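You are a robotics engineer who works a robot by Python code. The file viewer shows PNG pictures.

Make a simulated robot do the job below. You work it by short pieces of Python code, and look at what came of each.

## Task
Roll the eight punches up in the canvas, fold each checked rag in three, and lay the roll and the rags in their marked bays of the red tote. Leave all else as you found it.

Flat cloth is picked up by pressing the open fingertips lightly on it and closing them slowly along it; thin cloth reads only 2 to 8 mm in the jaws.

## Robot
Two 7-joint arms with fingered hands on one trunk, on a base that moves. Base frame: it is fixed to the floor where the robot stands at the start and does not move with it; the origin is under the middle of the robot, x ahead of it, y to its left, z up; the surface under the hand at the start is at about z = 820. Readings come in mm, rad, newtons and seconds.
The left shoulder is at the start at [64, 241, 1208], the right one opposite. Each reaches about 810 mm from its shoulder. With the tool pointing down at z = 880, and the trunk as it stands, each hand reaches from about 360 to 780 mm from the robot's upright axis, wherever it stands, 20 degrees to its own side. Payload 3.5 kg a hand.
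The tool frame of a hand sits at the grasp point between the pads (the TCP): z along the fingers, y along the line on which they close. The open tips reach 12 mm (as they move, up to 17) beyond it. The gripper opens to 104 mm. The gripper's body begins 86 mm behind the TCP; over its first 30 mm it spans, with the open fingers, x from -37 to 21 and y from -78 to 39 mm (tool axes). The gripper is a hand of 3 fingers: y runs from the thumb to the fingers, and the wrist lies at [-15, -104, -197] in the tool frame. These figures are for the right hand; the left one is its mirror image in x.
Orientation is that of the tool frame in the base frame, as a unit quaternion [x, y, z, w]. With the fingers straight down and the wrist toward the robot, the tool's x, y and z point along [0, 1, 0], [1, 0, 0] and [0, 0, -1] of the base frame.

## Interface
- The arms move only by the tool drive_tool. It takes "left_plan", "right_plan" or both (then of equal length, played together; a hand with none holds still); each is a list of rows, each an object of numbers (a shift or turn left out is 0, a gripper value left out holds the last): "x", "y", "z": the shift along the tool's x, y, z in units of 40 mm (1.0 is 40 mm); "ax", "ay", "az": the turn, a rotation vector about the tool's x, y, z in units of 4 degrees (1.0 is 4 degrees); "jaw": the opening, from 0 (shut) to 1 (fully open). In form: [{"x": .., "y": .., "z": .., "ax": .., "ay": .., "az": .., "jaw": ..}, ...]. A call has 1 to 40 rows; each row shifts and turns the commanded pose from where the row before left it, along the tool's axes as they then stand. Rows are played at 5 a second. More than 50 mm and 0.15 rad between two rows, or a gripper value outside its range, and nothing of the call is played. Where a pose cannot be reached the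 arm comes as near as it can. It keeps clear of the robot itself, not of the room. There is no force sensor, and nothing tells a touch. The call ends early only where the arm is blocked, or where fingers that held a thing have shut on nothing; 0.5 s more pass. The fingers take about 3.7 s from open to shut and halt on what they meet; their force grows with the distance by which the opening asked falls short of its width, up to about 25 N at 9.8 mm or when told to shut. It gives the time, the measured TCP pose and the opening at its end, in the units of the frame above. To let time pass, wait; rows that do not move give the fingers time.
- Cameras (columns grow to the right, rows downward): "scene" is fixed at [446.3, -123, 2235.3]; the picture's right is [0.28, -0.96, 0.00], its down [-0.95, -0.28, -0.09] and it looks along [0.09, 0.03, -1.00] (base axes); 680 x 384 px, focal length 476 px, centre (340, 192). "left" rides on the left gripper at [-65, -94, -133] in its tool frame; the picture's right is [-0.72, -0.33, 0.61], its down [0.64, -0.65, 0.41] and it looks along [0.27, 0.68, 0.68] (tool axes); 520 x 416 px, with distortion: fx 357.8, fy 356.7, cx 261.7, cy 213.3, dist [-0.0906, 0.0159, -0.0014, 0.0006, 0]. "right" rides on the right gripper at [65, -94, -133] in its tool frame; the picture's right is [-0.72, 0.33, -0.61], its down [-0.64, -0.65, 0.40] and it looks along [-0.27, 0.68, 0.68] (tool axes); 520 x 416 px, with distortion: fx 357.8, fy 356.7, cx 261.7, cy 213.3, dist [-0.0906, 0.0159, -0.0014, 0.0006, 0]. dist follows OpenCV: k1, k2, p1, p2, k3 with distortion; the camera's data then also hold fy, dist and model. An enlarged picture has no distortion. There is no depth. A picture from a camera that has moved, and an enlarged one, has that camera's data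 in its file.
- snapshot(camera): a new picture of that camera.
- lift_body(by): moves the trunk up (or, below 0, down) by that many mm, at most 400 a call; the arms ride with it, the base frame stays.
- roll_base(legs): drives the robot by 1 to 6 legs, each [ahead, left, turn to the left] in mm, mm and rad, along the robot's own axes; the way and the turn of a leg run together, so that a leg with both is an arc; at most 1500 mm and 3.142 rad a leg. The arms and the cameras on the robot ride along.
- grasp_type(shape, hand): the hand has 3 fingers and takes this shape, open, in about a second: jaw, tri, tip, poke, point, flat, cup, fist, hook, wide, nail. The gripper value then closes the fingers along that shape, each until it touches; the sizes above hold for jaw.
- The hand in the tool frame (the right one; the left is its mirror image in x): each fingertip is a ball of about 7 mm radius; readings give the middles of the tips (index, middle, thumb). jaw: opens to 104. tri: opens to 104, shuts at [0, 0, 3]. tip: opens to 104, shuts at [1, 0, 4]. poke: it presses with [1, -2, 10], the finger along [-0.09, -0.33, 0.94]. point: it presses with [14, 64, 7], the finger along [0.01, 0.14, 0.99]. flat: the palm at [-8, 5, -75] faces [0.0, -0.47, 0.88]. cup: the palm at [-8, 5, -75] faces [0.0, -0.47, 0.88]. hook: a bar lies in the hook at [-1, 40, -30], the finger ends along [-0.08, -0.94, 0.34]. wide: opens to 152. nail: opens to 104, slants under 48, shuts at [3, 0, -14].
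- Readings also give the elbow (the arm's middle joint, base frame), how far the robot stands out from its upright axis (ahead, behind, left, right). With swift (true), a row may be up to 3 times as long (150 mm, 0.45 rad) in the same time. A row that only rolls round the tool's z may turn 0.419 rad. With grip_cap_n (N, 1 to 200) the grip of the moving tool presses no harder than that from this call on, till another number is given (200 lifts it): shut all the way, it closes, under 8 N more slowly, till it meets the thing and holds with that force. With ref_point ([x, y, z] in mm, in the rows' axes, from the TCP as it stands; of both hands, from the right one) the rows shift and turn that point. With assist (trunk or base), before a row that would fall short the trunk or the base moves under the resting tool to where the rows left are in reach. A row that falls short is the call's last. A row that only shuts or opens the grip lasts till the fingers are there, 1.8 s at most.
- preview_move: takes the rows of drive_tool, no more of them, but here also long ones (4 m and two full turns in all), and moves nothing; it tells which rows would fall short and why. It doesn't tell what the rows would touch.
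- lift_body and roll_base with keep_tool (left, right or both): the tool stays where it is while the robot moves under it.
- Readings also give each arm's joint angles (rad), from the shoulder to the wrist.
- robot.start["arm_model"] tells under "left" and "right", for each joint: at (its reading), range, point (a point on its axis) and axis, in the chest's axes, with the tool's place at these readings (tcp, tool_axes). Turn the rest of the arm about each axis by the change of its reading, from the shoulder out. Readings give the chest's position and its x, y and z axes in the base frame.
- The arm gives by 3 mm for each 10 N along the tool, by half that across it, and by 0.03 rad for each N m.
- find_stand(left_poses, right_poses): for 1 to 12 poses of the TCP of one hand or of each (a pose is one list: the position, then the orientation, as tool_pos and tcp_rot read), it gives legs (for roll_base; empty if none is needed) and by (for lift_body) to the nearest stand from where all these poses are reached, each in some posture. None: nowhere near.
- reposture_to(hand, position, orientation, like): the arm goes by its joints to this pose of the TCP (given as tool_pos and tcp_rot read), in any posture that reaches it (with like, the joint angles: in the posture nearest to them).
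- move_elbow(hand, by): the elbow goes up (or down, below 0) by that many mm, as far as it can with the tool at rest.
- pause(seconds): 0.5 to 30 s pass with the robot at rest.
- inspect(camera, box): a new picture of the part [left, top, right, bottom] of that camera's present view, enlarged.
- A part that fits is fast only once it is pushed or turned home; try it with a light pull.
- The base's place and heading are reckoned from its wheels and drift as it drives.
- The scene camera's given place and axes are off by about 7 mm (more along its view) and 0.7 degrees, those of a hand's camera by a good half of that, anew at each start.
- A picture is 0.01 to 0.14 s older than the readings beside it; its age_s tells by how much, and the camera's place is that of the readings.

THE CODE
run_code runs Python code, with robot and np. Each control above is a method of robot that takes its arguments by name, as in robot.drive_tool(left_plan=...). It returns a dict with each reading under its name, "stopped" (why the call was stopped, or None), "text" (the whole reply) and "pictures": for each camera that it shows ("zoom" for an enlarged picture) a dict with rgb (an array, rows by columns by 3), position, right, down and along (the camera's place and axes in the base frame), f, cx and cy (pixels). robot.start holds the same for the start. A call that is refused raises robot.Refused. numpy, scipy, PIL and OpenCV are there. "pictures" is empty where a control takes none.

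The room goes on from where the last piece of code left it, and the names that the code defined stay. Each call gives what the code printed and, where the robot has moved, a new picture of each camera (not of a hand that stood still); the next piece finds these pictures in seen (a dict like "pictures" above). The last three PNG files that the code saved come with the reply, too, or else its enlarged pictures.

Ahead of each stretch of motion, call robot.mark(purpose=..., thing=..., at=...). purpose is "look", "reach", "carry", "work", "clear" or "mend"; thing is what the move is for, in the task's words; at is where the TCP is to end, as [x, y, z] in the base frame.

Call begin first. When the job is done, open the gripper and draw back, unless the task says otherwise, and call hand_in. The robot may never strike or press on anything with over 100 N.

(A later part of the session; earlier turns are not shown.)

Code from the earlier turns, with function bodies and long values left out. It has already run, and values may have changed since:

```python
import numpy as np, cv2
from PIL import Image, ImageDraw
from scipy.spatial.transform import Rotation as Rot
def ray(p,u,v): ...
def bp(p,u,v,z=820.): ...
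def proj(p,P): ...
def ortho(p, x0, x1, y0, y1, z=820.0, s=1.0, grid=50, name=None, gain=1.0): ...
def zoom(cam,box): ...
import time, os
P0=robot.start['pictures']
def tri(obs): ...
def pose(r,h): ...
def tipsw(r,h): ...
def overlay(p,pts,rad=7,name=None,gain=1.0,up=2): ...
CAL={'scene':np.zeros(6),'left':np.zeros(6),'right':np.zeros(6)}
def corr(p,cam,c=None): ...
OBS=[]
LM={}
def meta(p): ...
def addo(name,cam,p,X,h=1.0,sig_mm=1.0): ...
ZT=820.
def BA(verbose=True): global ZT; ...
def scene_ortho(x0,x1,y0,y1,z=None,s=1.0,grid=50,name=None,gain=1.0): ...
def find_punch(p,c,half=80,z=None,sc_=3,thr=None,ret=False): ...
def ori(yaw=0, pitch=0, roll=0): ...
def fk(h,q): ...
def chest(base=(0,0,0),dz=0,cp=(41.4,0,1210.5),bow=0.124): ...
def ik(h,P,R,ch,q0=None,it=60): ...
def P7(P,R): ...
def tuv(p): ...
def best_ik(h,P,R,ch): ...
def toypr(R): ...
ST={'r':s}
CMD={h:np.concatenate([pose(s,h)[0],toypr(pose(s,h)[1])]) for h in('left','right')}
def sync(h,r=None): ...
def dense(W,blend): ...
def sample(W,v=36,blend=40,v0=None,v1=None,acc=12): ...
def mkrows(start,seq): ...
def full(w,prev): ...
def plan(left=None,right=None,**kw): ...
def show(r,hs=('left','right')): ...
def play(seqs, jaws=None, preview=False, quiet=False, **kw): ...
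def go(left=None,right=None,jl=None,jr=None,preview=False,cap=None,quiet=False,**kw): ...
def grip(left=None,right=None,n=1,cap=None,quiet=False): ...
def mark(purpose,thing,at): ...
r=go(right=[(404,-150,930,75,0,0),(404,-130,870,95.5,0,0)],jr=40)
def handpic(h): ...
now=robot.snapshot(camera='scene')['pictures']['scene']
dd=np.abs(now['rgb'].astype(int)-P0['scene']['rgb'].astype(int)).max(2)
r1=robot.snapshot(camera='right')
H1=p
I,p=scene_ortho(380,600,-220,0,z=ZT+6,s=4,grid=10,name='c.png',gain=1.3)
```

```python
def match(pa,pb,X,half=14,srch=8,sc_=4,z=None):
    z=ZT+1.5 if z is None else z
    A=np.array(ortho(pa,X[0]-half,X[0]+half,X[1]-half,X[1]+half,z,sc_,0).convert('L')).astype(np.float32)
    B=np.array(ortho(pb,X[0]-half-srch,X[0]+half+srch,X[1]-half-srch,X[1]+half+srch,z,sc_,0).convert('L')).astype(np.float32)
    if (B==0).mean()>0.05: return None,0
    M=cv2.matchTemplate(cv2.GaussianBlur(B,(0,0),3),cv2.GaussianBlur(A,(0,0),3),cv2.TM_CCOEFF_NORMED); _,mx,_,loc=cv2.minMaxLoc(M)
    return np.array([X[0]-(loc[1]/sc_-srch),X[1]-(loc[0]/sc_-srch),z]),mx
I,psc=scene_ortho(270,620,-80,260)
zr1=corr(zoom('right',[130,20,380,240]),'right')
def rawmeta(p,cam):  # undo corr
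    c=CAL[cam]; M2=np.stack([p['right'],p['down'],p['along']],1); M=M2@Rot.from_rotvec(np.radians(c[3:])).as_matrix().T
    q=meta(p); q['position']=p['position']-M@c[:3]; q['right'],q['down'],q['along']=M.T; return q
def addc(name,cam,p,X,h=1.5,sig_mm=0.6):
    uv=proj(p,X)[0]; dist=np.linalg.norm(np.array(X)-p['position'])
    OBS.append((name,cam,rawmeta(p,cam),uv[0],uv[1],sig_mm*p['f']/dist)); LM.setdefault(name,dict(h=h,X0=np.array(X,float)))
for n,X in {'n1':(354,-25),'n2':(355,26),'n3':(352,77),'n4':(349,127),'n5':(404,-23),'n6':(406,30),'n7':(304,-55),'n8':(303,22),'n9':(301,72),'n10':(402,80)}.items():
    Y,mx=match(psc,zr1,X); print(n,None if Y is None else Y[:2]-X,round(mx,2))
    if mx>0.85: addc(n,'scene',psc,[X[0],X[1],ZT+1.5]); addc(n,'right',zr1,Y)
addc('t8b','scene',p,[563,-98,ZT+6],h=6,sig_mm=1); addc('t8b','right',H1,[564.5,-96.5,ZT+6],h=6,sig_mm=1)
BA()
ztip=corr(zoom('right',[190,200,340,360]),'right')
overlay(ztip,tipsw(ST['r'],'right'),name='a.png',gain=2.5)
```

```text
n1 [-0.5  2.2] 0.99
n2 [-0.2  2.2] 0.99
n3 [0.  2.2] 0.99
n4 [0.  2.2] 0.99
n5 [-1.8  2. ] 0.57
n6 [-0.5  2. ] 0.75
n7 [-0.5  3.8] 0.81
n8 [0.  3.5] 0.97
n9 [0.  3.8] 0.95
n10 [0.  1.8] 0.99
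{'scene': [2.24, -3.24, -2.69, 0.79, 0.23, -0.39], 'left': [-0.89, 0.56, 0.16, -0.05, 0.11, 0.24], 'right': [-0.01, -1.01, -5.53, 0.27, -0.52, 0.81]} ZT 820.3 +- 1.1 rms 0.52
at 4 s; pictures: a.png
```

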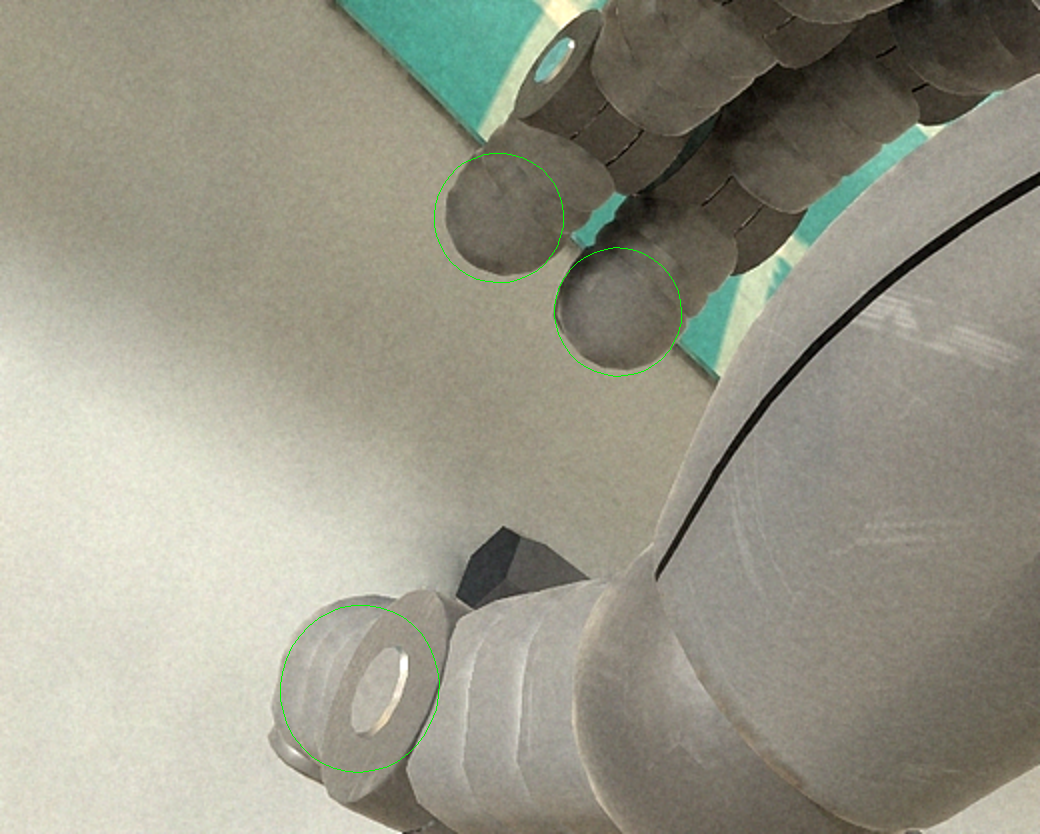

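```python
mark('reach','punch',(477,-106.5,831))
r=go(right=[(477,-106.5,858,95.8),(477,-106.5,831)],blend=22,v=25)
print(r['right_fingertips'])
p=handpic('right')
ortho(p,400,600,-200,-20,z=ZT+6,s=4,grid=10,name='a.png',gain=1.5)
```

```text
R t 5.7 pos [ 477.1 -106.1  832.2] ypr [95.8  0.1  0.1] err [0.1 0.4 1.2] w 39.6 el [257.0, -337.0, 995.0] q [0.78, 0.38, -0.65, 1.44, 1.25, -1.48, -1.1]
[[6.1, 26.9, 4.6], [-11.1, 26.5, 3.5], [0.6, -27.9, 3.4]]
at 6 s; pictures: scene, right, a.png
```

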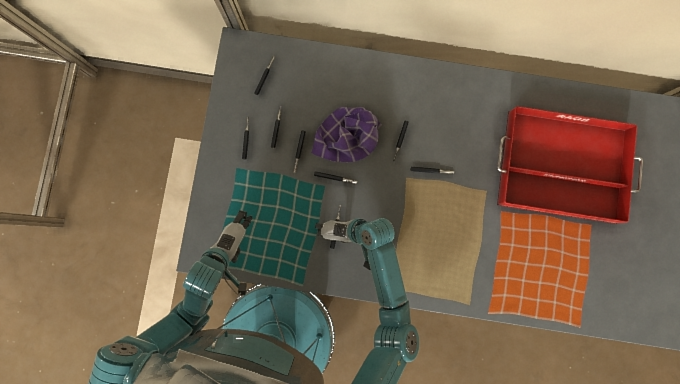

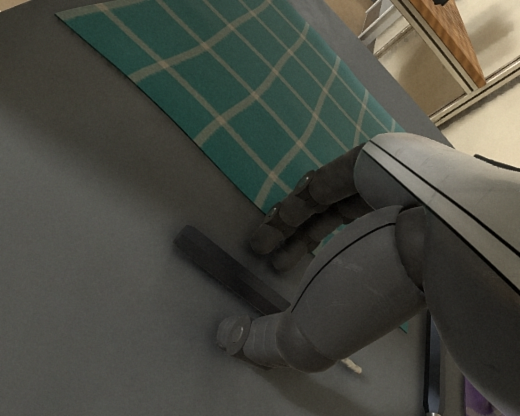

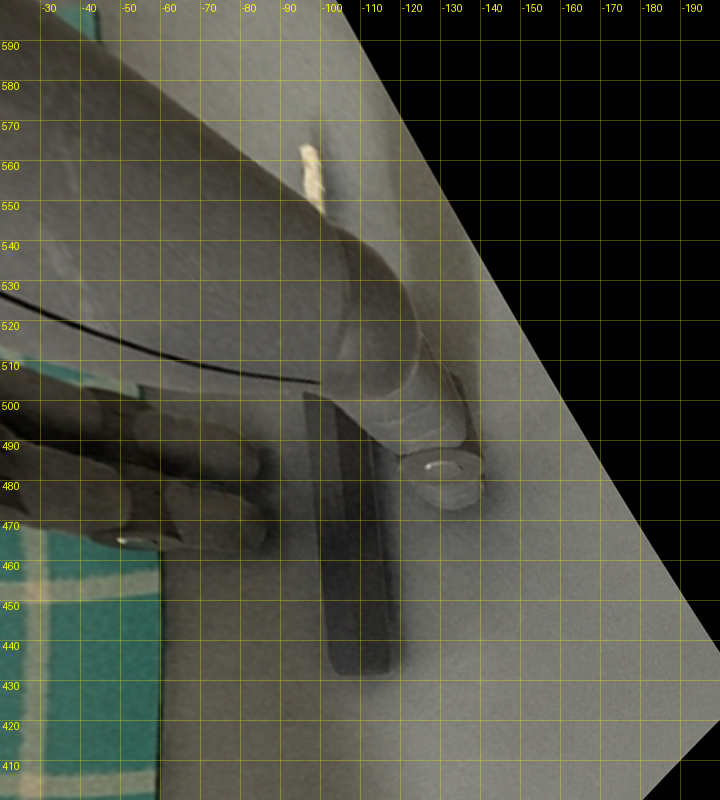

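```python
q=CMD['right'].copy(); q[2]=832.5
r=play({'right':np.array([q,q])},{'right':{1:0}},grip_cap_n=14)
print(r['right_fingertips'])
mark('carry','punch',(521,-409,834))
r=go(right=[(477,-106.5,862)],v=15)
print(r['right_fingertips'])
z_=zoom('right',[150,180,400,400])
```

```text
R t 7.7 pos [ 477.1 -106.1  832.8] ypr [95.8 -0.   0. ] err [0.1 0.4 0.3] w 8.0 el [257.0, -337.0, 995.0] q [0.78, 0.38, -0.65, 1.44, 1.24, -1.48, -1.09]
[[7.0, 8.7, 3.1], [-11.3, 9.9, 3.2], [0.4, -14.0, 3.2]]
R t 9.0 pos [ 476.7 -106.9  861.7] ypr [95.8  0.1 -0. ] err [-0.3 -0.4 -0.3] w 0.0 el [262.0, -342.0, 1002.0] q [0.81, 0.4, -0.64, 1.5, 1.27, -1.53, -1.03]
STOPPED: stopped in row 3 (right hand): the held thing left the tool; the commanded pose is now the measured one | time_s: 9.0
left_tool_pos: [388.3, 131.1, 947.1]
left_tcp_rot: [0.707, 0.707, 0.0, 0.0]
left_gripper_width: 103.6
left_shape: jaw
left_fingertips: [[-5.9, 58.1, 2.6], [11.5, 58.9, 4.2], [0.3, -59.3, 2.1]]
left_joint angles: [0.272, -0.072, -0.398, 2.468, -0.271, -2.011, 0.208]
left_elbow: [135.0, 208.0, 915.0]
right_tool_pos: [476.7, -106.9, 861.7]
right_tcp_rot: [-0.051, 0.999, 0.001, 0.0]
right_
Traceback (most recent call last):
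  File "code18", line 6, in <module>
    r=go(right=[(477,-106.5,862)],v=15)
  File "code12", line 71, in go
    return play(seqs,jaws,preview,quiet,**({} if cap is None else dict(grip_cap_n=cap)))
  File "code12", line 64, in play
    raise RuntimeError('stopped: '+str(r['stopped']))
RuntimeError: stopped: stopped in row 3 (right hand): the held thing left the tool; the commanded pose is now the measured one
at 9 s; pictures: scene, right
```

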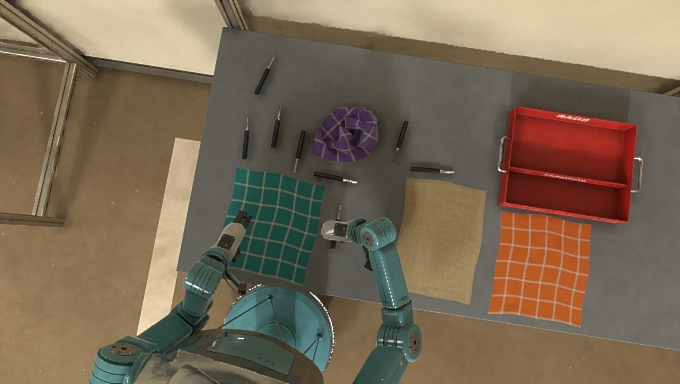

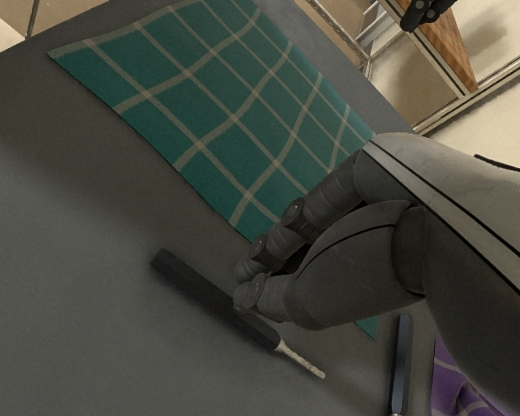

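```python
mark('mend','punch',(477,-106.5,822))
r=robot.grasp_type(shape='nail',hand='right'); ST['r']=r; show(r,['right']); print(r['right_fingertips'])
r=grip(right=26,n=3)
print(r['right_fingertips'])
p=handpic('right')
ortho(p,400,600,-200,-20,z=ZT+6,s=4,grid=10,name='a.png',gain=1.5)
ztip=corr(zoom('right',[180,190,340,350]),'right')
overlay(ztip,tipsw(ST['r'],'right'),name='b.png',gain=2.5)
```

```text
R t 9.9 pos [ 476.6 -106.7  861.6] ypr [95.8  0.1 -0. ] err [-0.1  0.2 -0.1] w 94.0 el [262.0, -342.0, 1002.0] q [0.81, 0.4, -0.64, 1.5, 1.27, -1.53, -1.03]
[[0.5, 56.8, 3.2], [-8.5, -6.5, -43.8], [0.3, -56.0, 3.3]]
R t 12.0 pos [ 476.6 -106.8  861.6] ypr [95.8  0.1 -0. ] err [-0.1  0.1 -0.1] w 25.8 el [262.0, -342.0, 1002.0] q [0.81, 0.4, -0.64, 1.5, 1.26, -1.53, -1.03]
[[1.5, 19.2, -13.8], [-8.9, -3.5, -47.1], [1.9, -19.8, -15.1]]
at 12 s; pictures: scene, right, a.png, b.png
```

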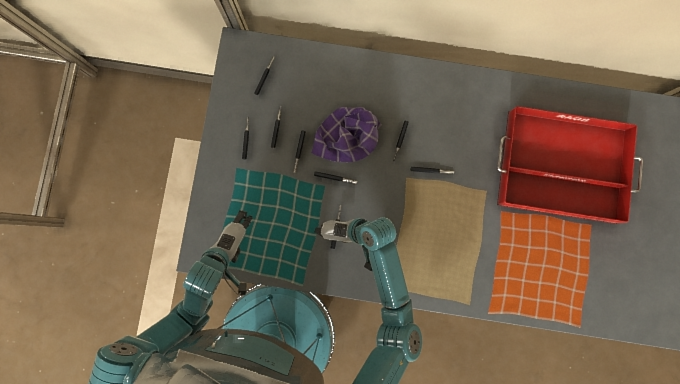

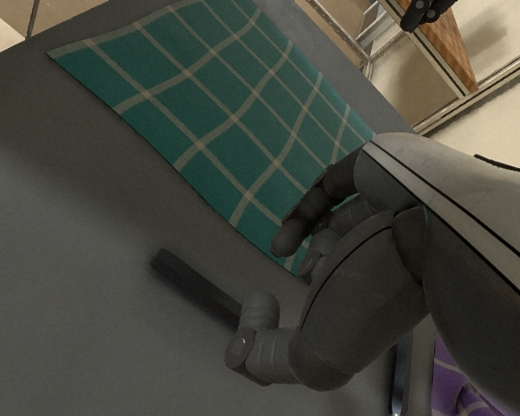

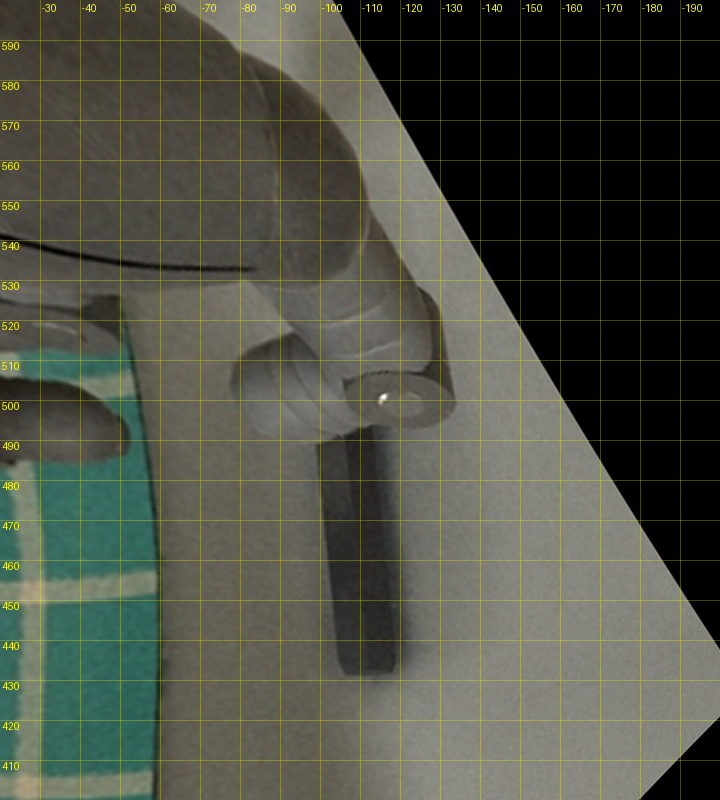

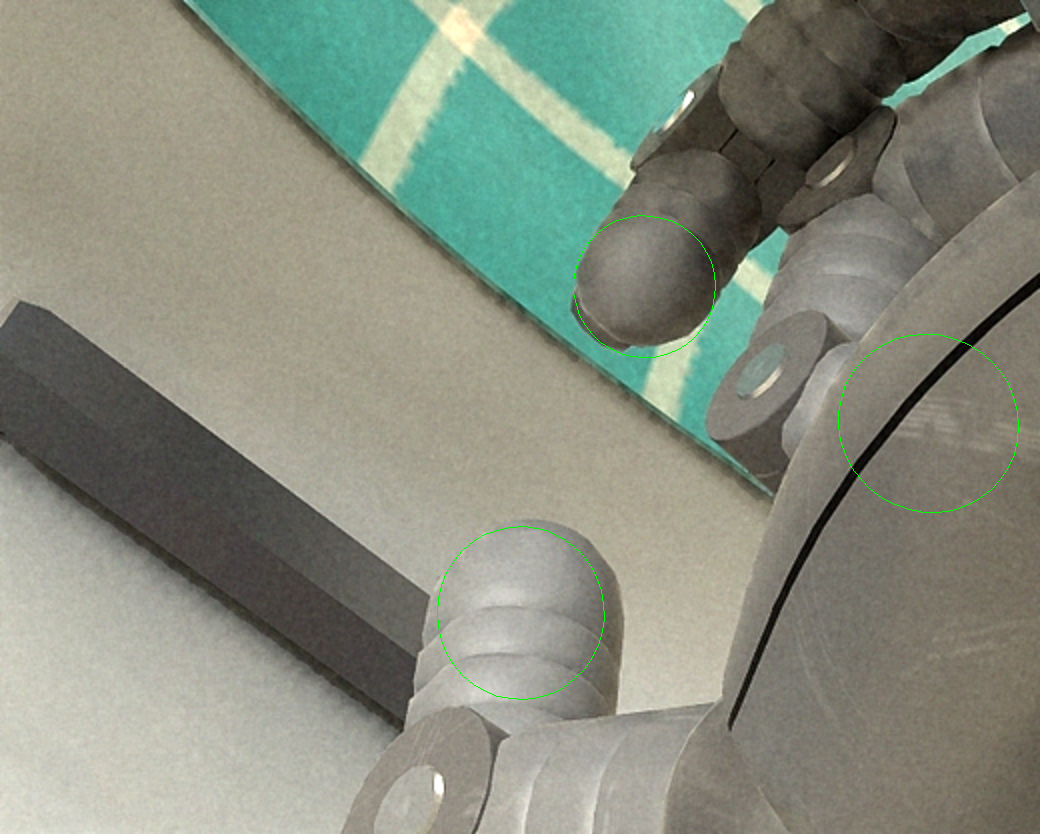

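```python
mark('reach','punch',(479.7,-106.6,814))
r=go(right=[(479.7,-106.6,835,95.6,0,0),(479.7,-106.6,813.5)],blend=10,v=16,v1=3)
print(r['right_fingertips'])
ztip=corr(zoom('right',[180,190,340,350]),'right')
overlay(ztip,tipsw(ST['r'],'right'),name='b.png',gain=2.5)
```

```text
R t 13.3 pos [ 479.3 -106.5  813.3] ypr [95.8  0.1 -0. ] err [-0.4  0.1 -0.2] w 26.0 el [255.0, -333.0, 991.0] q [0.77, 0.37, -0.66, 1.38, 1.24, -1.45, -1.14]
[[1.8, 20.4, -14.1], [-8.9, -3.5, -47.1], [2.1, -20.8, -15.1]]
at 13 s; pictures: scene, right, b.png
```

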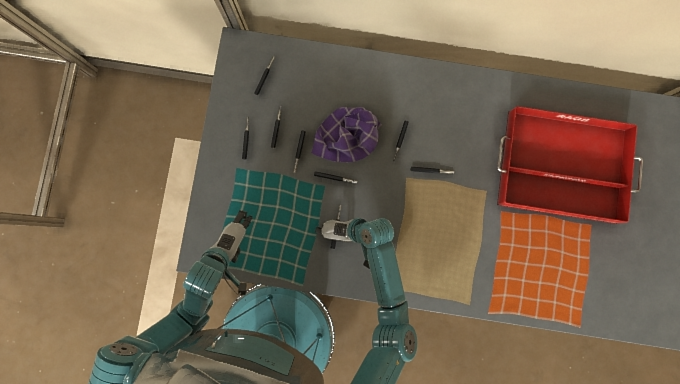

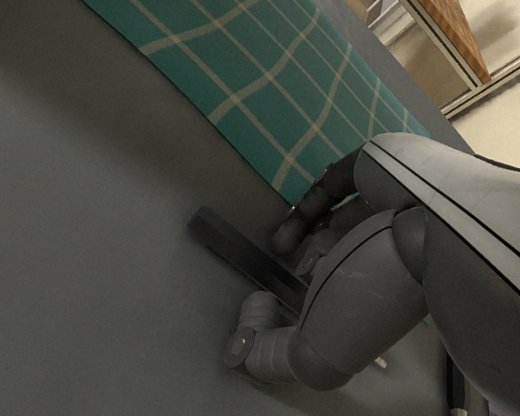

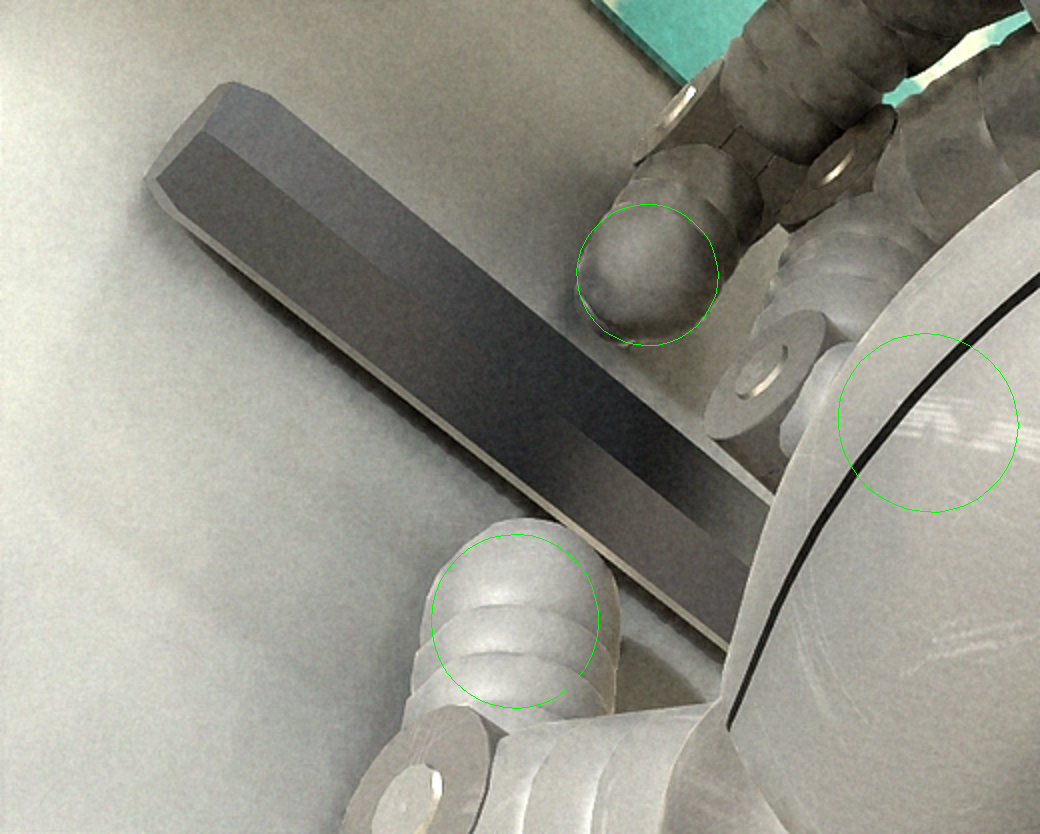

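```python
q=CMD['right'].copy(); q[2]=812.3
r=play({'right':np.array([q,q])},{'right':{1:0}},grip_cap_n=7)
print(r['right_fingertips'])
ztip=corr(zoom('right',[180,190,340,350]),'right')
overlay(ztip,tipsw(ST['r'],'right'),name='b.png',gain=2.5)
```

```text
R t 15.2 pos [ 479.4 -106.3  813. ] ypr [95.8  0.1  0.1] err [-0.3  0.3  0.7] w 10.0 el [255.0, -333.0, 991.0] q [0.77, 0.37, -0.66, 1.38, 1.24, -1.45, -1.14]
[[4.3, 11.0, -14.2], [-8.4, -4.6, -53.1], [3.6, -12.2, -15.4]]
at 15 s; pictures: scene, right, b.png
```

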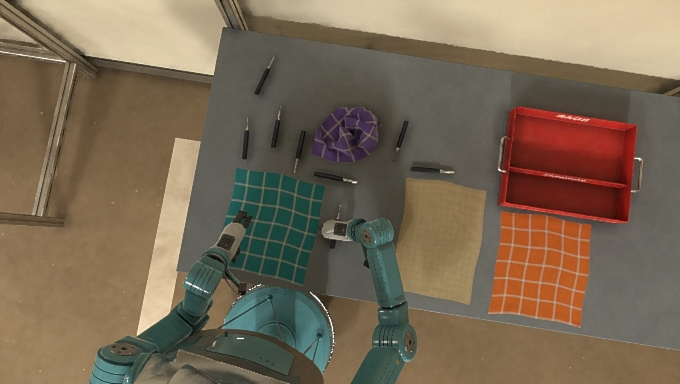

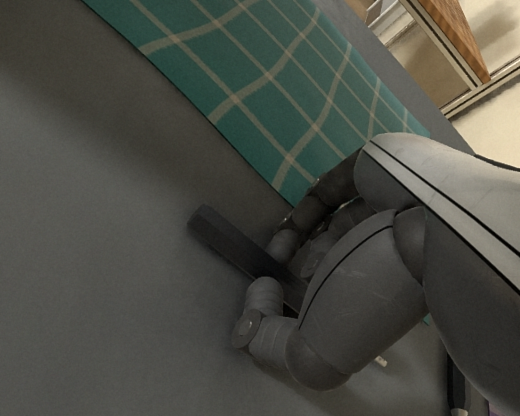

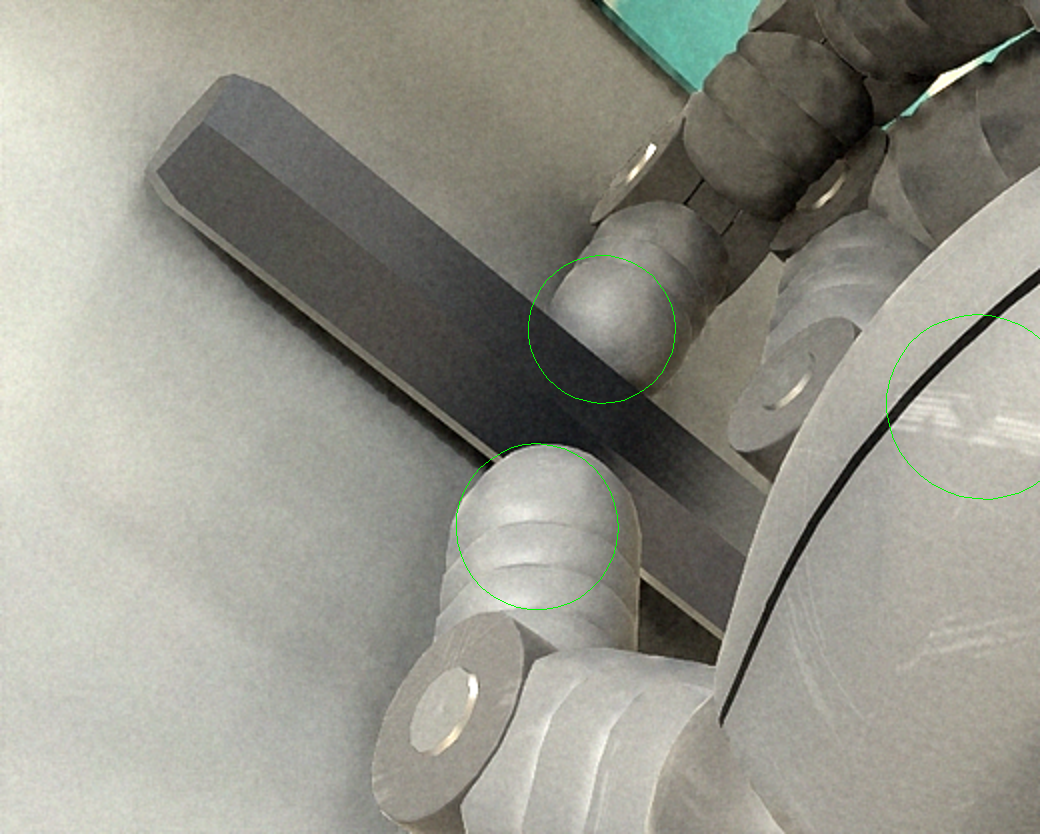

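```python
mark('carry','punch',(521,-409,817))
r=go(right=[(479.7,-106.6,850)],v=8,v0=4,v1=8)
print(r['right_fingertips'])
ztip=corr(zoom('right',[150,170,400,400]),'right')
overlay(ztip,tipsw(ST['r'],'right'),name='b.png',gain=2.5)
I,p=scene_ortho(330,780,-600,-220,s=2.4,grid=20,name='a.png',gain=1.2)
```

```text
R t 16.6 pos [ 479.4 -106.5  850.5] ypr [95.8 -0.   0. ] err [-0.3  0.1  0.5] w 7.6 el [262.0, -339.0, 1000.0] q [0.8, 0.39, -0.64, 1.46, 1.26, -1.51, -1.06]
[[3.9, 10.1, -14.1], [-8.7, -3.2, -59.1], [2.8, -13.6, -14.5]]
at 17 s; pictures: scene, right, b.png, a.png
```

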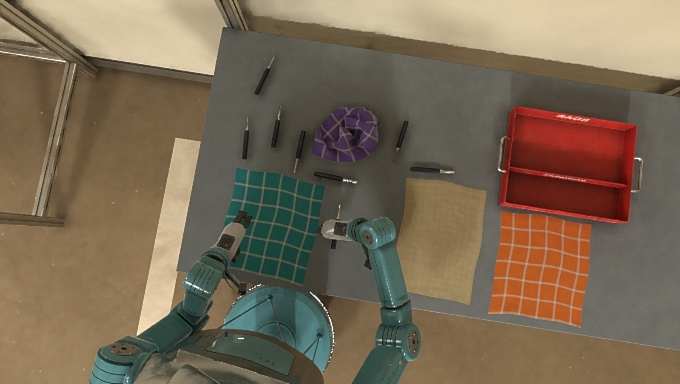

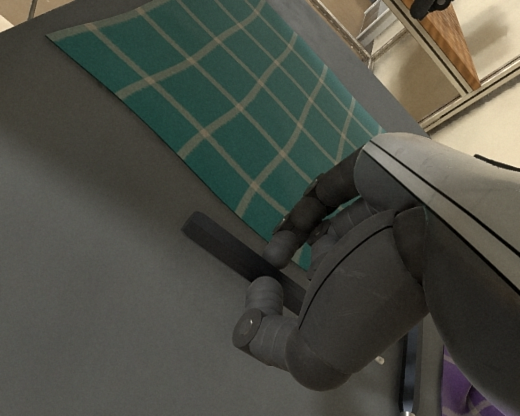

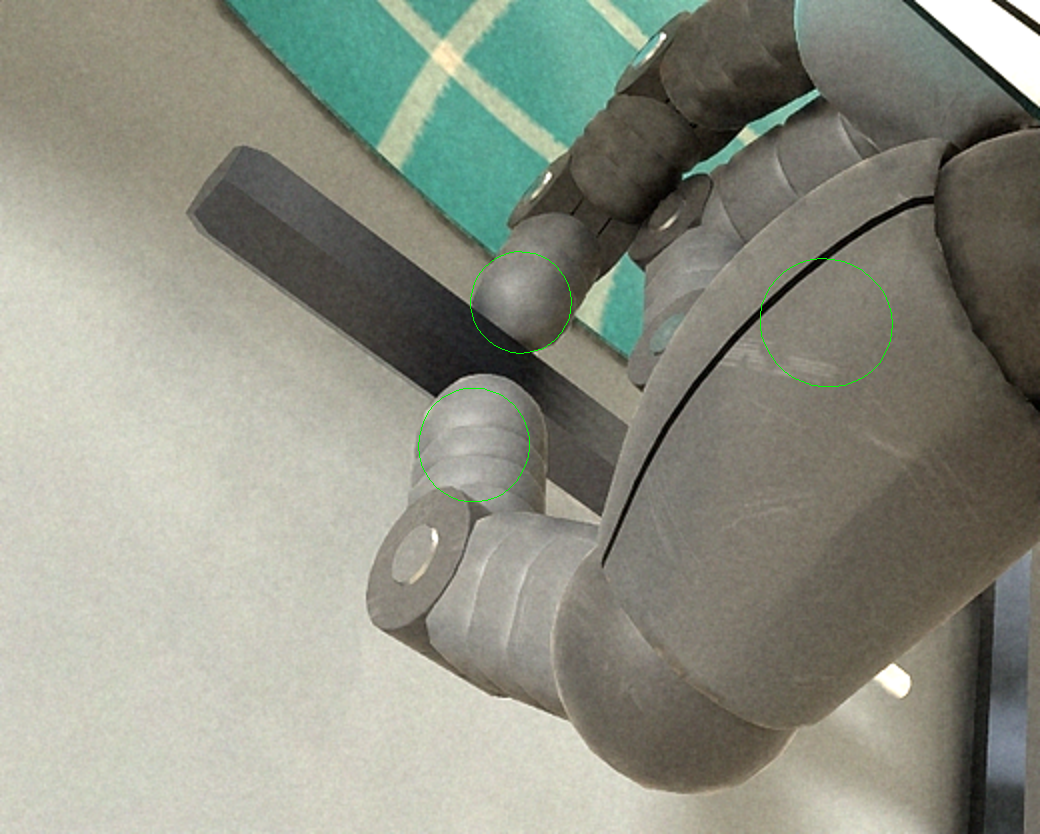

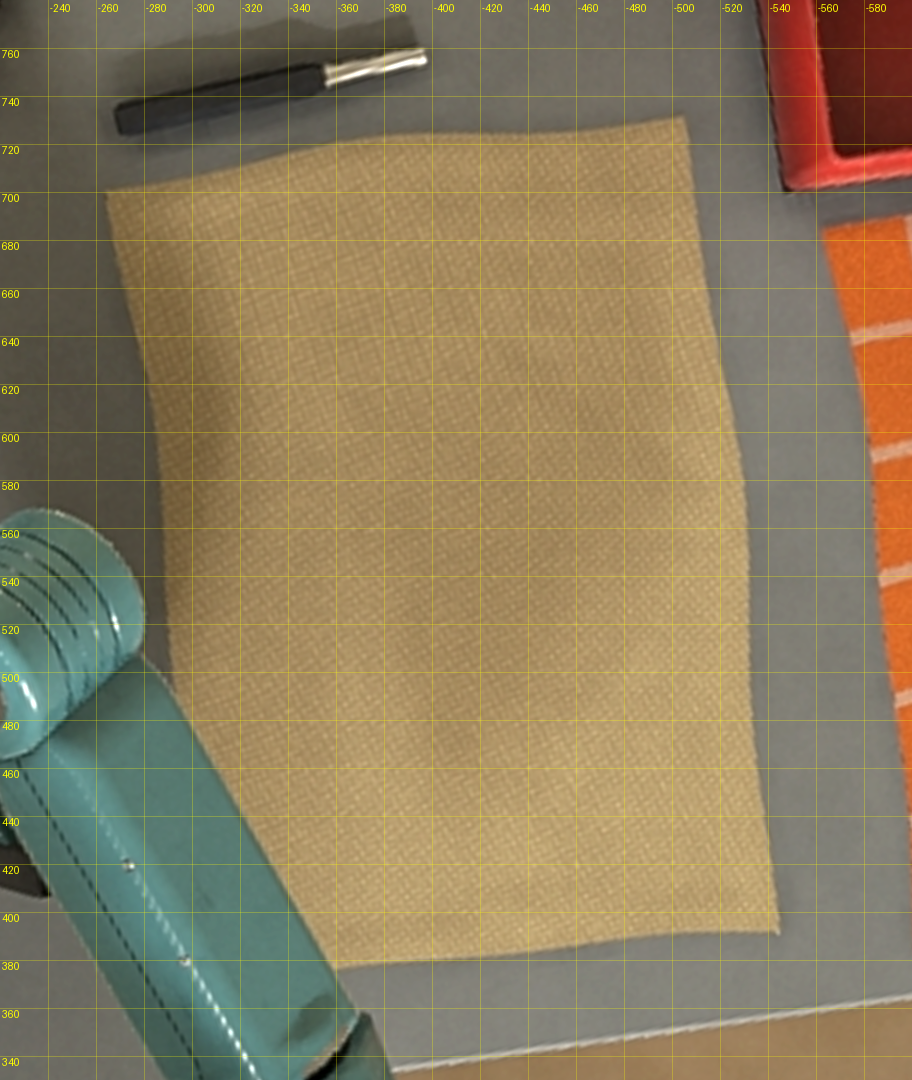

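```python
CA=6.6; C0=np.array([382,-425.5]); ca=np.array([np.cos(np.radians(CA)),np.sin(np.radians(CA))]); cl=np.array([-ca[1],ca[0]])
def cxy(s_,l_): return C0+ca*s_+cl*l_
def tcp_for(P,ypr,off):  # TCP that puts tool point off at P
    return np.array(P,float)-ori(*ypr).apply(off)
T=tcp_for([*cxy(139,10),829],(CA,0,0),[3.5,-1.5,-11.5]); print(T)
r=go(right=[(T[0],T[1],852,CA,0,0),(T[0],T[1],817)],v=28,blend=30,v1=4)
print(r['right_fingertips'])
z_=zoom('right',[150,170,400,400])
```

```text
[ 520.8 -402.9  817.5]
R t 20.7 pos [ 521.  -402.9  817.6] ypr [ 6.6 -0.2  0. ] err [ 0.2 -0.   0.6] w 7.2 el [141.0, -441.0, 994.0] q [0.34, 0.74, -0.12, 1.6, 0.76, -1.08, -0.01]
[[3.9, 10.1, -14.1], [-9.1, -2.1, -59.0], [2.8, -13.6, -14.5]]
at 21 s; pictures: scene, right, 118_zoom.png
```

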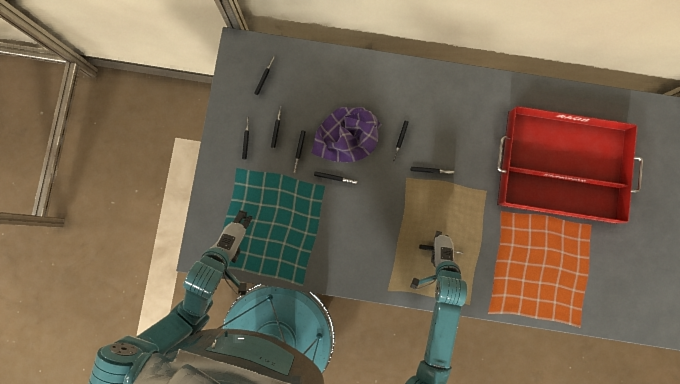

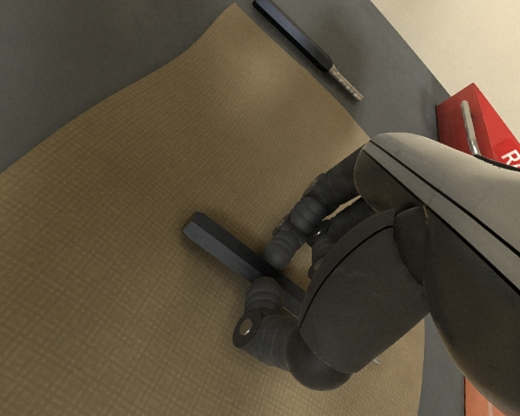

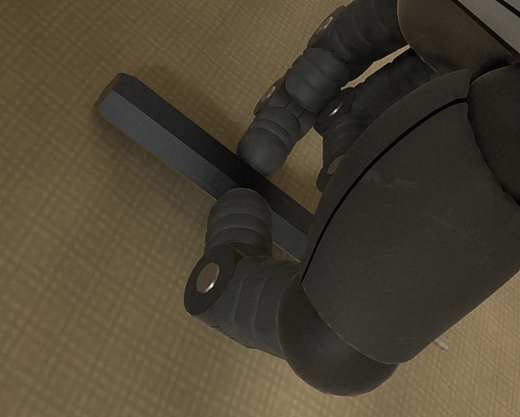

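```python
mark('clear','punch',(521,-403,850))
grip(right=26,quiet=True)
mark('reach','punch',(638,-47,812))
r=go(right=[(521,-403,850),(638,-47,850,5,0,0),(638,-47,840)],blend=25)
def look(h,c,half=90,z=None,name='a.png',sc_=4):
    pp=robot.snapshot(camera=h)['pictures'][h]; pc=corr(pp,h); z=ZT+6 if z is None else z
    uv=proj(pc,[[c[0]+i*half,c[1]+j*half,z] for i in(-1,0,1) for j in(-1,0,1)]); uv=uv[uv[:,0]>-9000]
    b=[max(0,uv[:,0].min()),max(0,uv[:,1].min()),min(520,uv[:,0].max()),min(416,uv[:,1].max())]
    pz=corr(zoom(h,b),h)
    ortho(pz,round(c[0])-half,round(c[0])+half,round(c[1])-half,round(c[1])+half,z=z,s=sc_,grid=10,name=name,gain=1.6); return pz
p=look('right',(638,-60))
I,p=scene_ortho(420,620,-520,-300,z=ZT+8,s=4,grid=10,name='b.png',gain=1.2)
```

```text
R t 25.7 pos [637.7 -46.5 840.1] ypr [ 5.1  0.1 -0.2] err [-0.3  0.5  0.1] w 25.2 el [300.0, -221.0, 1018.0] q [0.94, -0.0, -0.71, 1.07, 0.16, -1.18, 0.57]
at 26 s; pictures: scene, right, a.png, b.png
```

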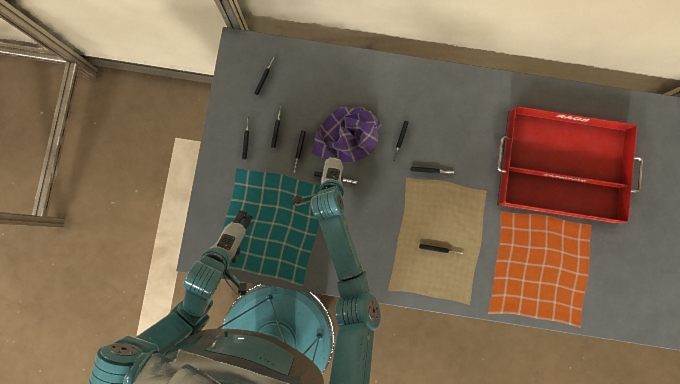

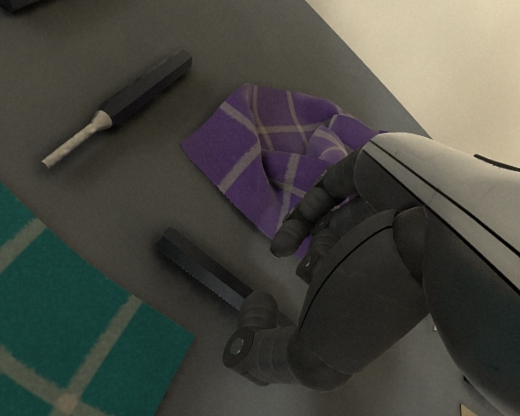

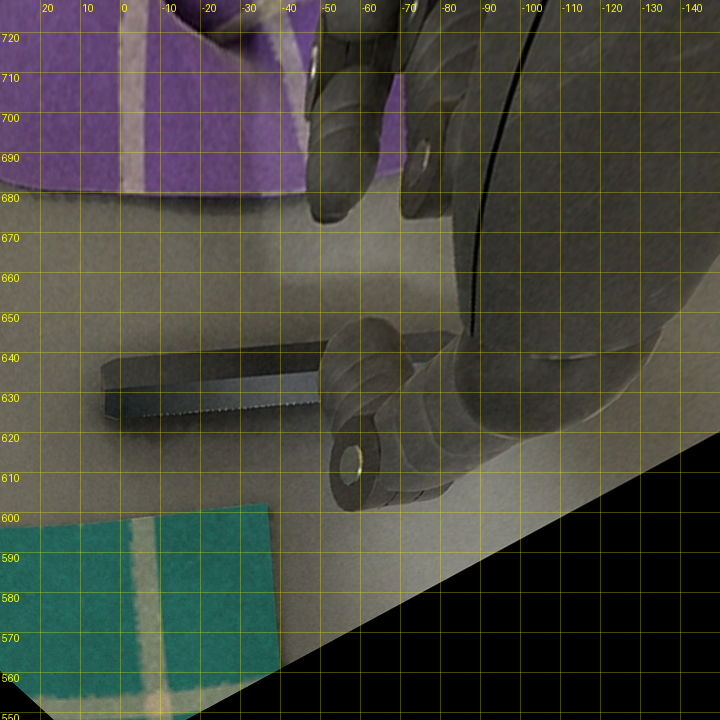

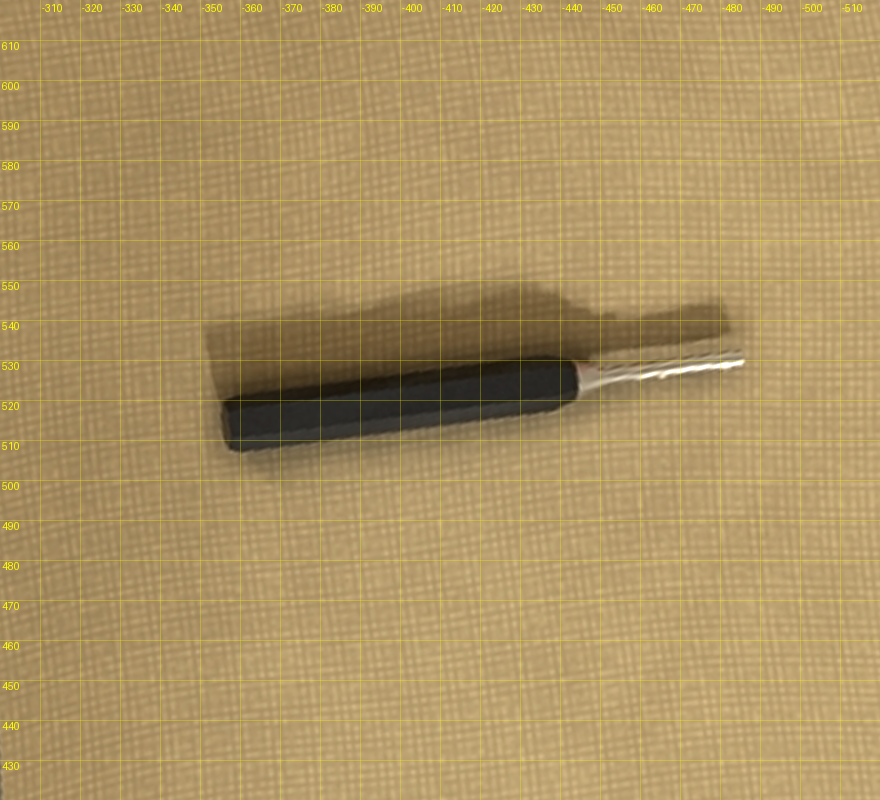

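```python
def pick(h,T,yaw,dest,zg=812.3,roll=0,cap=7,lift=850):
    go(**{h:[(T[0],T[1],828,yaw,0,roll),(T[0],T[1],zg)]},blend=8,v=14,v1=3)
    grip(**{h:0},cap=cap); print(ST['r'][h+'_fingertips'])
    mark('carry','punch',dest)
    r=go(**{h:[(T[0],T[1],lift)]},v=8,v0=4,v1=8); print(r[h+'_fingertips'])
T2=tcp_for([*cxy(124.5,4),841],(CA,0,0),[3.5,-1.5,-11.5]); print(T2)
pick('right',(635.2,-49.3),4.6,T2)
z_=zoom('right',[150,170,400,400])
```

```text
[ 507.1 -410.5  829.5]
R t 26.8 pos [635.3 -48.8 813.2] ypr [ 4.6  0.2 -0.1] err [0.1 0.5 0.9] w 25.6 el [294.0, -219.0, 1011.0] q [0.91, -0.01, -0.72, 1.01, 0.13, -1.1, 0.59]
R t 28.5 pos [635.3 -48.6 813.1] ypr [ 4.6  0.1 -0.1] err [0.1 0.7 0.8] w 9.6 el [294.0, -218.0, 1011.0] q [0.92, -0.01, -0.72, 1.01, 0.14, -1.1, 0.59]
[[3.0, 11.7, -13.3], [-9.1, -4.2, -53.0], [1.8, -13.0, -15.0]]
R t 29.9 pos [634.9 -49.  850.4] ypr [ 4.6  0.2 -0.1] err [-0.3  0.3  0.4] w 7.0 el [298.0, -224.0, 1016.0] q [0.94, 0.0, -0.7, 1.12, 0.16, -1.22, 0.57]
[[3.9, 10.4, -12.6], [-9.3, -2.6, -58.2], [3.5, -12.8, -14.6]]
at 30 s; pictures: scene, right, 129_zoom.png
```

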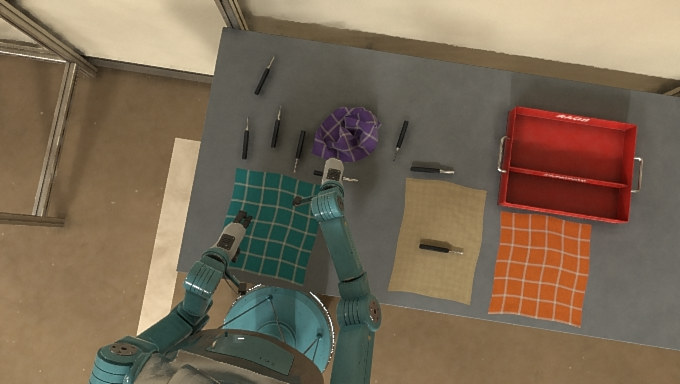

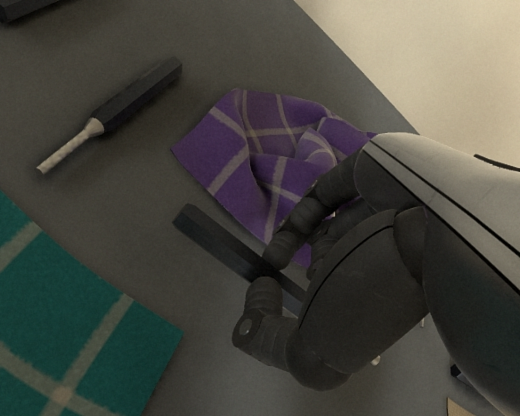

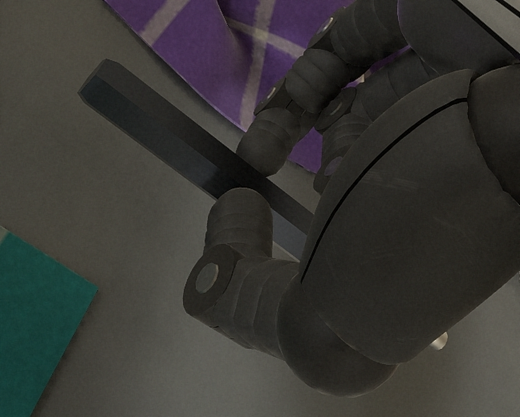

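```python
r=go(right=[(T2[0],T2[1],854,CA,0,0),(T2[0],T2[1],828.5)],v=28,blend=20,v1=4)
z_=zoom('right',[150,170,400,400])
mark('clear','punch',(T2[0],T2[1],870))
grip(right=26)
z_=zoom('right',[150,170,400,400])
```

```text
R t 33.7 pos [ 507.3 -410.8  828.6] ypr [ 6.6 -0.3 -0.2] err [ 0.2 -0.3  0.1] w 7.0 el [129.0, -473.0, 1025.0] q [0.32, 0.9, -0.23, 1.66, 0.85, -1.0, 0.11]
R t 34.9 pos [ 507.2 -410.6  829.2] ypr [ 6.6 -0.3 -0.2] err [ 0.1 -0.1  0.7] w 25.6 el [129.0, -473.0, 1025.0] q [0.32, 0.9, -0.23, 1.66, 0.85, -1.0, 0.11]
at 35 s; pictures: scene, right, 132_zoom.png, 134_zoom.png
```

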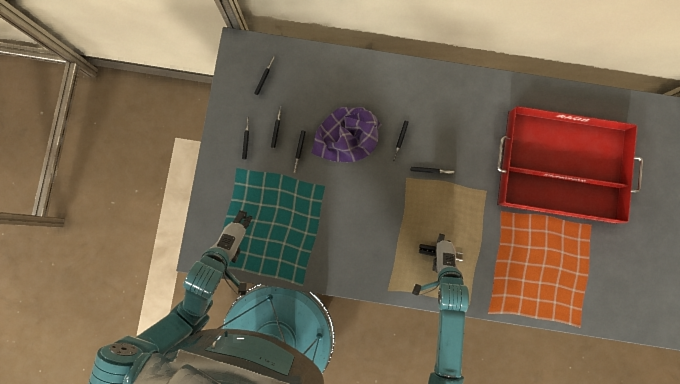

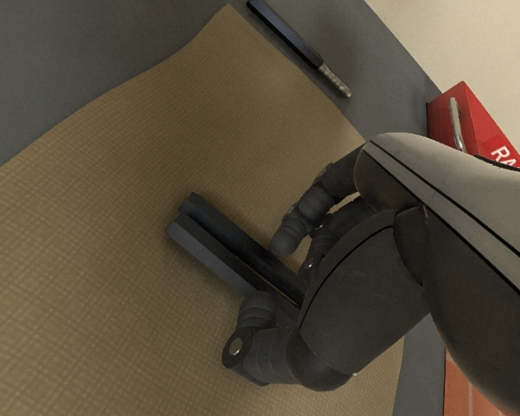

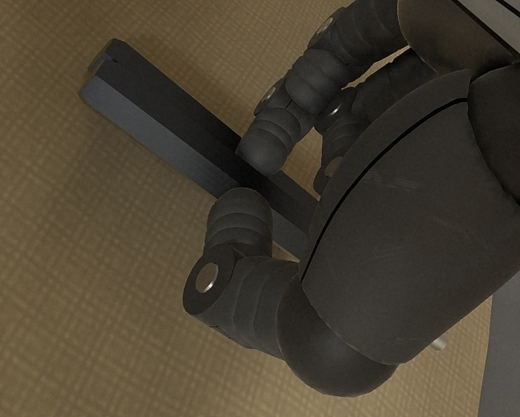

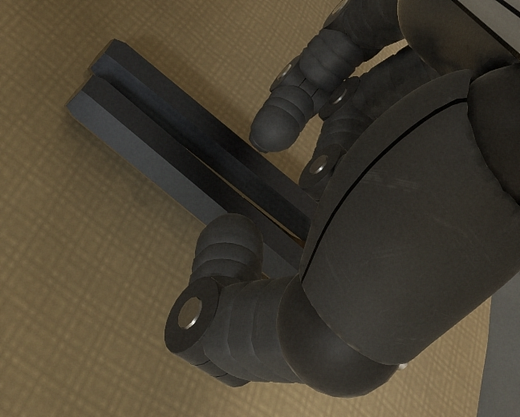

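```python
def base(r=None):
    b=(r or ST['r'])['robot x, y, heading']; return np.array([b[0],b[1],np.degrees(b[2])])
def leg_to(x,y,hd):
    b=base(); th=np.radians(hd-b[2]); d_=Rot.from_euler('z',-b[2],degrees=True).apply([x-b[0],y-b[1],0])[:2]
    M=np.eye(2) if abs(th)<1e-4 else np.array([[np.sin(th),-(1-np.cos(th))],[1-np.cos(th),np.sin(th)]])/th
    al=np.linalg.solve(M,d_); return [float(al[0]),float(al[1]),float(th)]
def drive(x,y,hd,**kw):
    h0=base()[2]
    r=robot.roll_base(legs=[leg_to(x,y,hd)],**kw); ST['r']=r
    for h in('left','right'): CMD[h][3]+=0 if kw.get('keep_tool') in(h,'both') else base()[2]-h0; sync(h)
    print('base',base(),'uv',tuv(base()),'chest',r['chest position']); show(r); return r
def shape(h,sh):
    r=robot.grasp_type(shape=sh,hand=h); ST['r']=r; return r
mark('clear','punch',(470,-370,920))
go(right=[(507,-410,860),(470,-370,920)],blend=25)
mark('reach','punch',(741,-318,812))
shape('left','nail')
r=drive(143,-18,-55)
I,p=scene_ortho(420,620,-520,-300,z=ZT+8,s=4,grid=10,name='b.png',gain=1.2)
```

```text
R t 36.5 pos [ 470.  -370.   920.3] ypr [ 6.6  0.2 -0.2] err [0.  0.  0.3] w 25.6 el [114.0, -498.0, 1056.0] q [0.26, 1.03, -0.11, 2.04, 0.87, -1.23, 0.37]
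base [136.1 -15.7 -55.1] uv [-143.9  206.9] chest [164.9, -52.9, 1210.6]
L t 40.4 pos [ 469.  -260.   947.2] ypr [-55.1  -0.   -0.1] err [0. 0. 0.] w 97.8 el [387.0, -8.0, 915.0] q [0.27, -0.07, -0.4, 2.47, -0.27, -2.01, 0.21]
R t 40.4 pos [ 104.9 -613.4  920.5] ypr [-48.5   0.1  -0.1] err [0. 0. 0.] w 25.6 el [-204.0, -395.0, 1056.0] q [0.26, 1.03, -0.11, 2.04, 0.87, -1.23, 0.37]
at 40 s; pictures: scene, right, left, b.png
```

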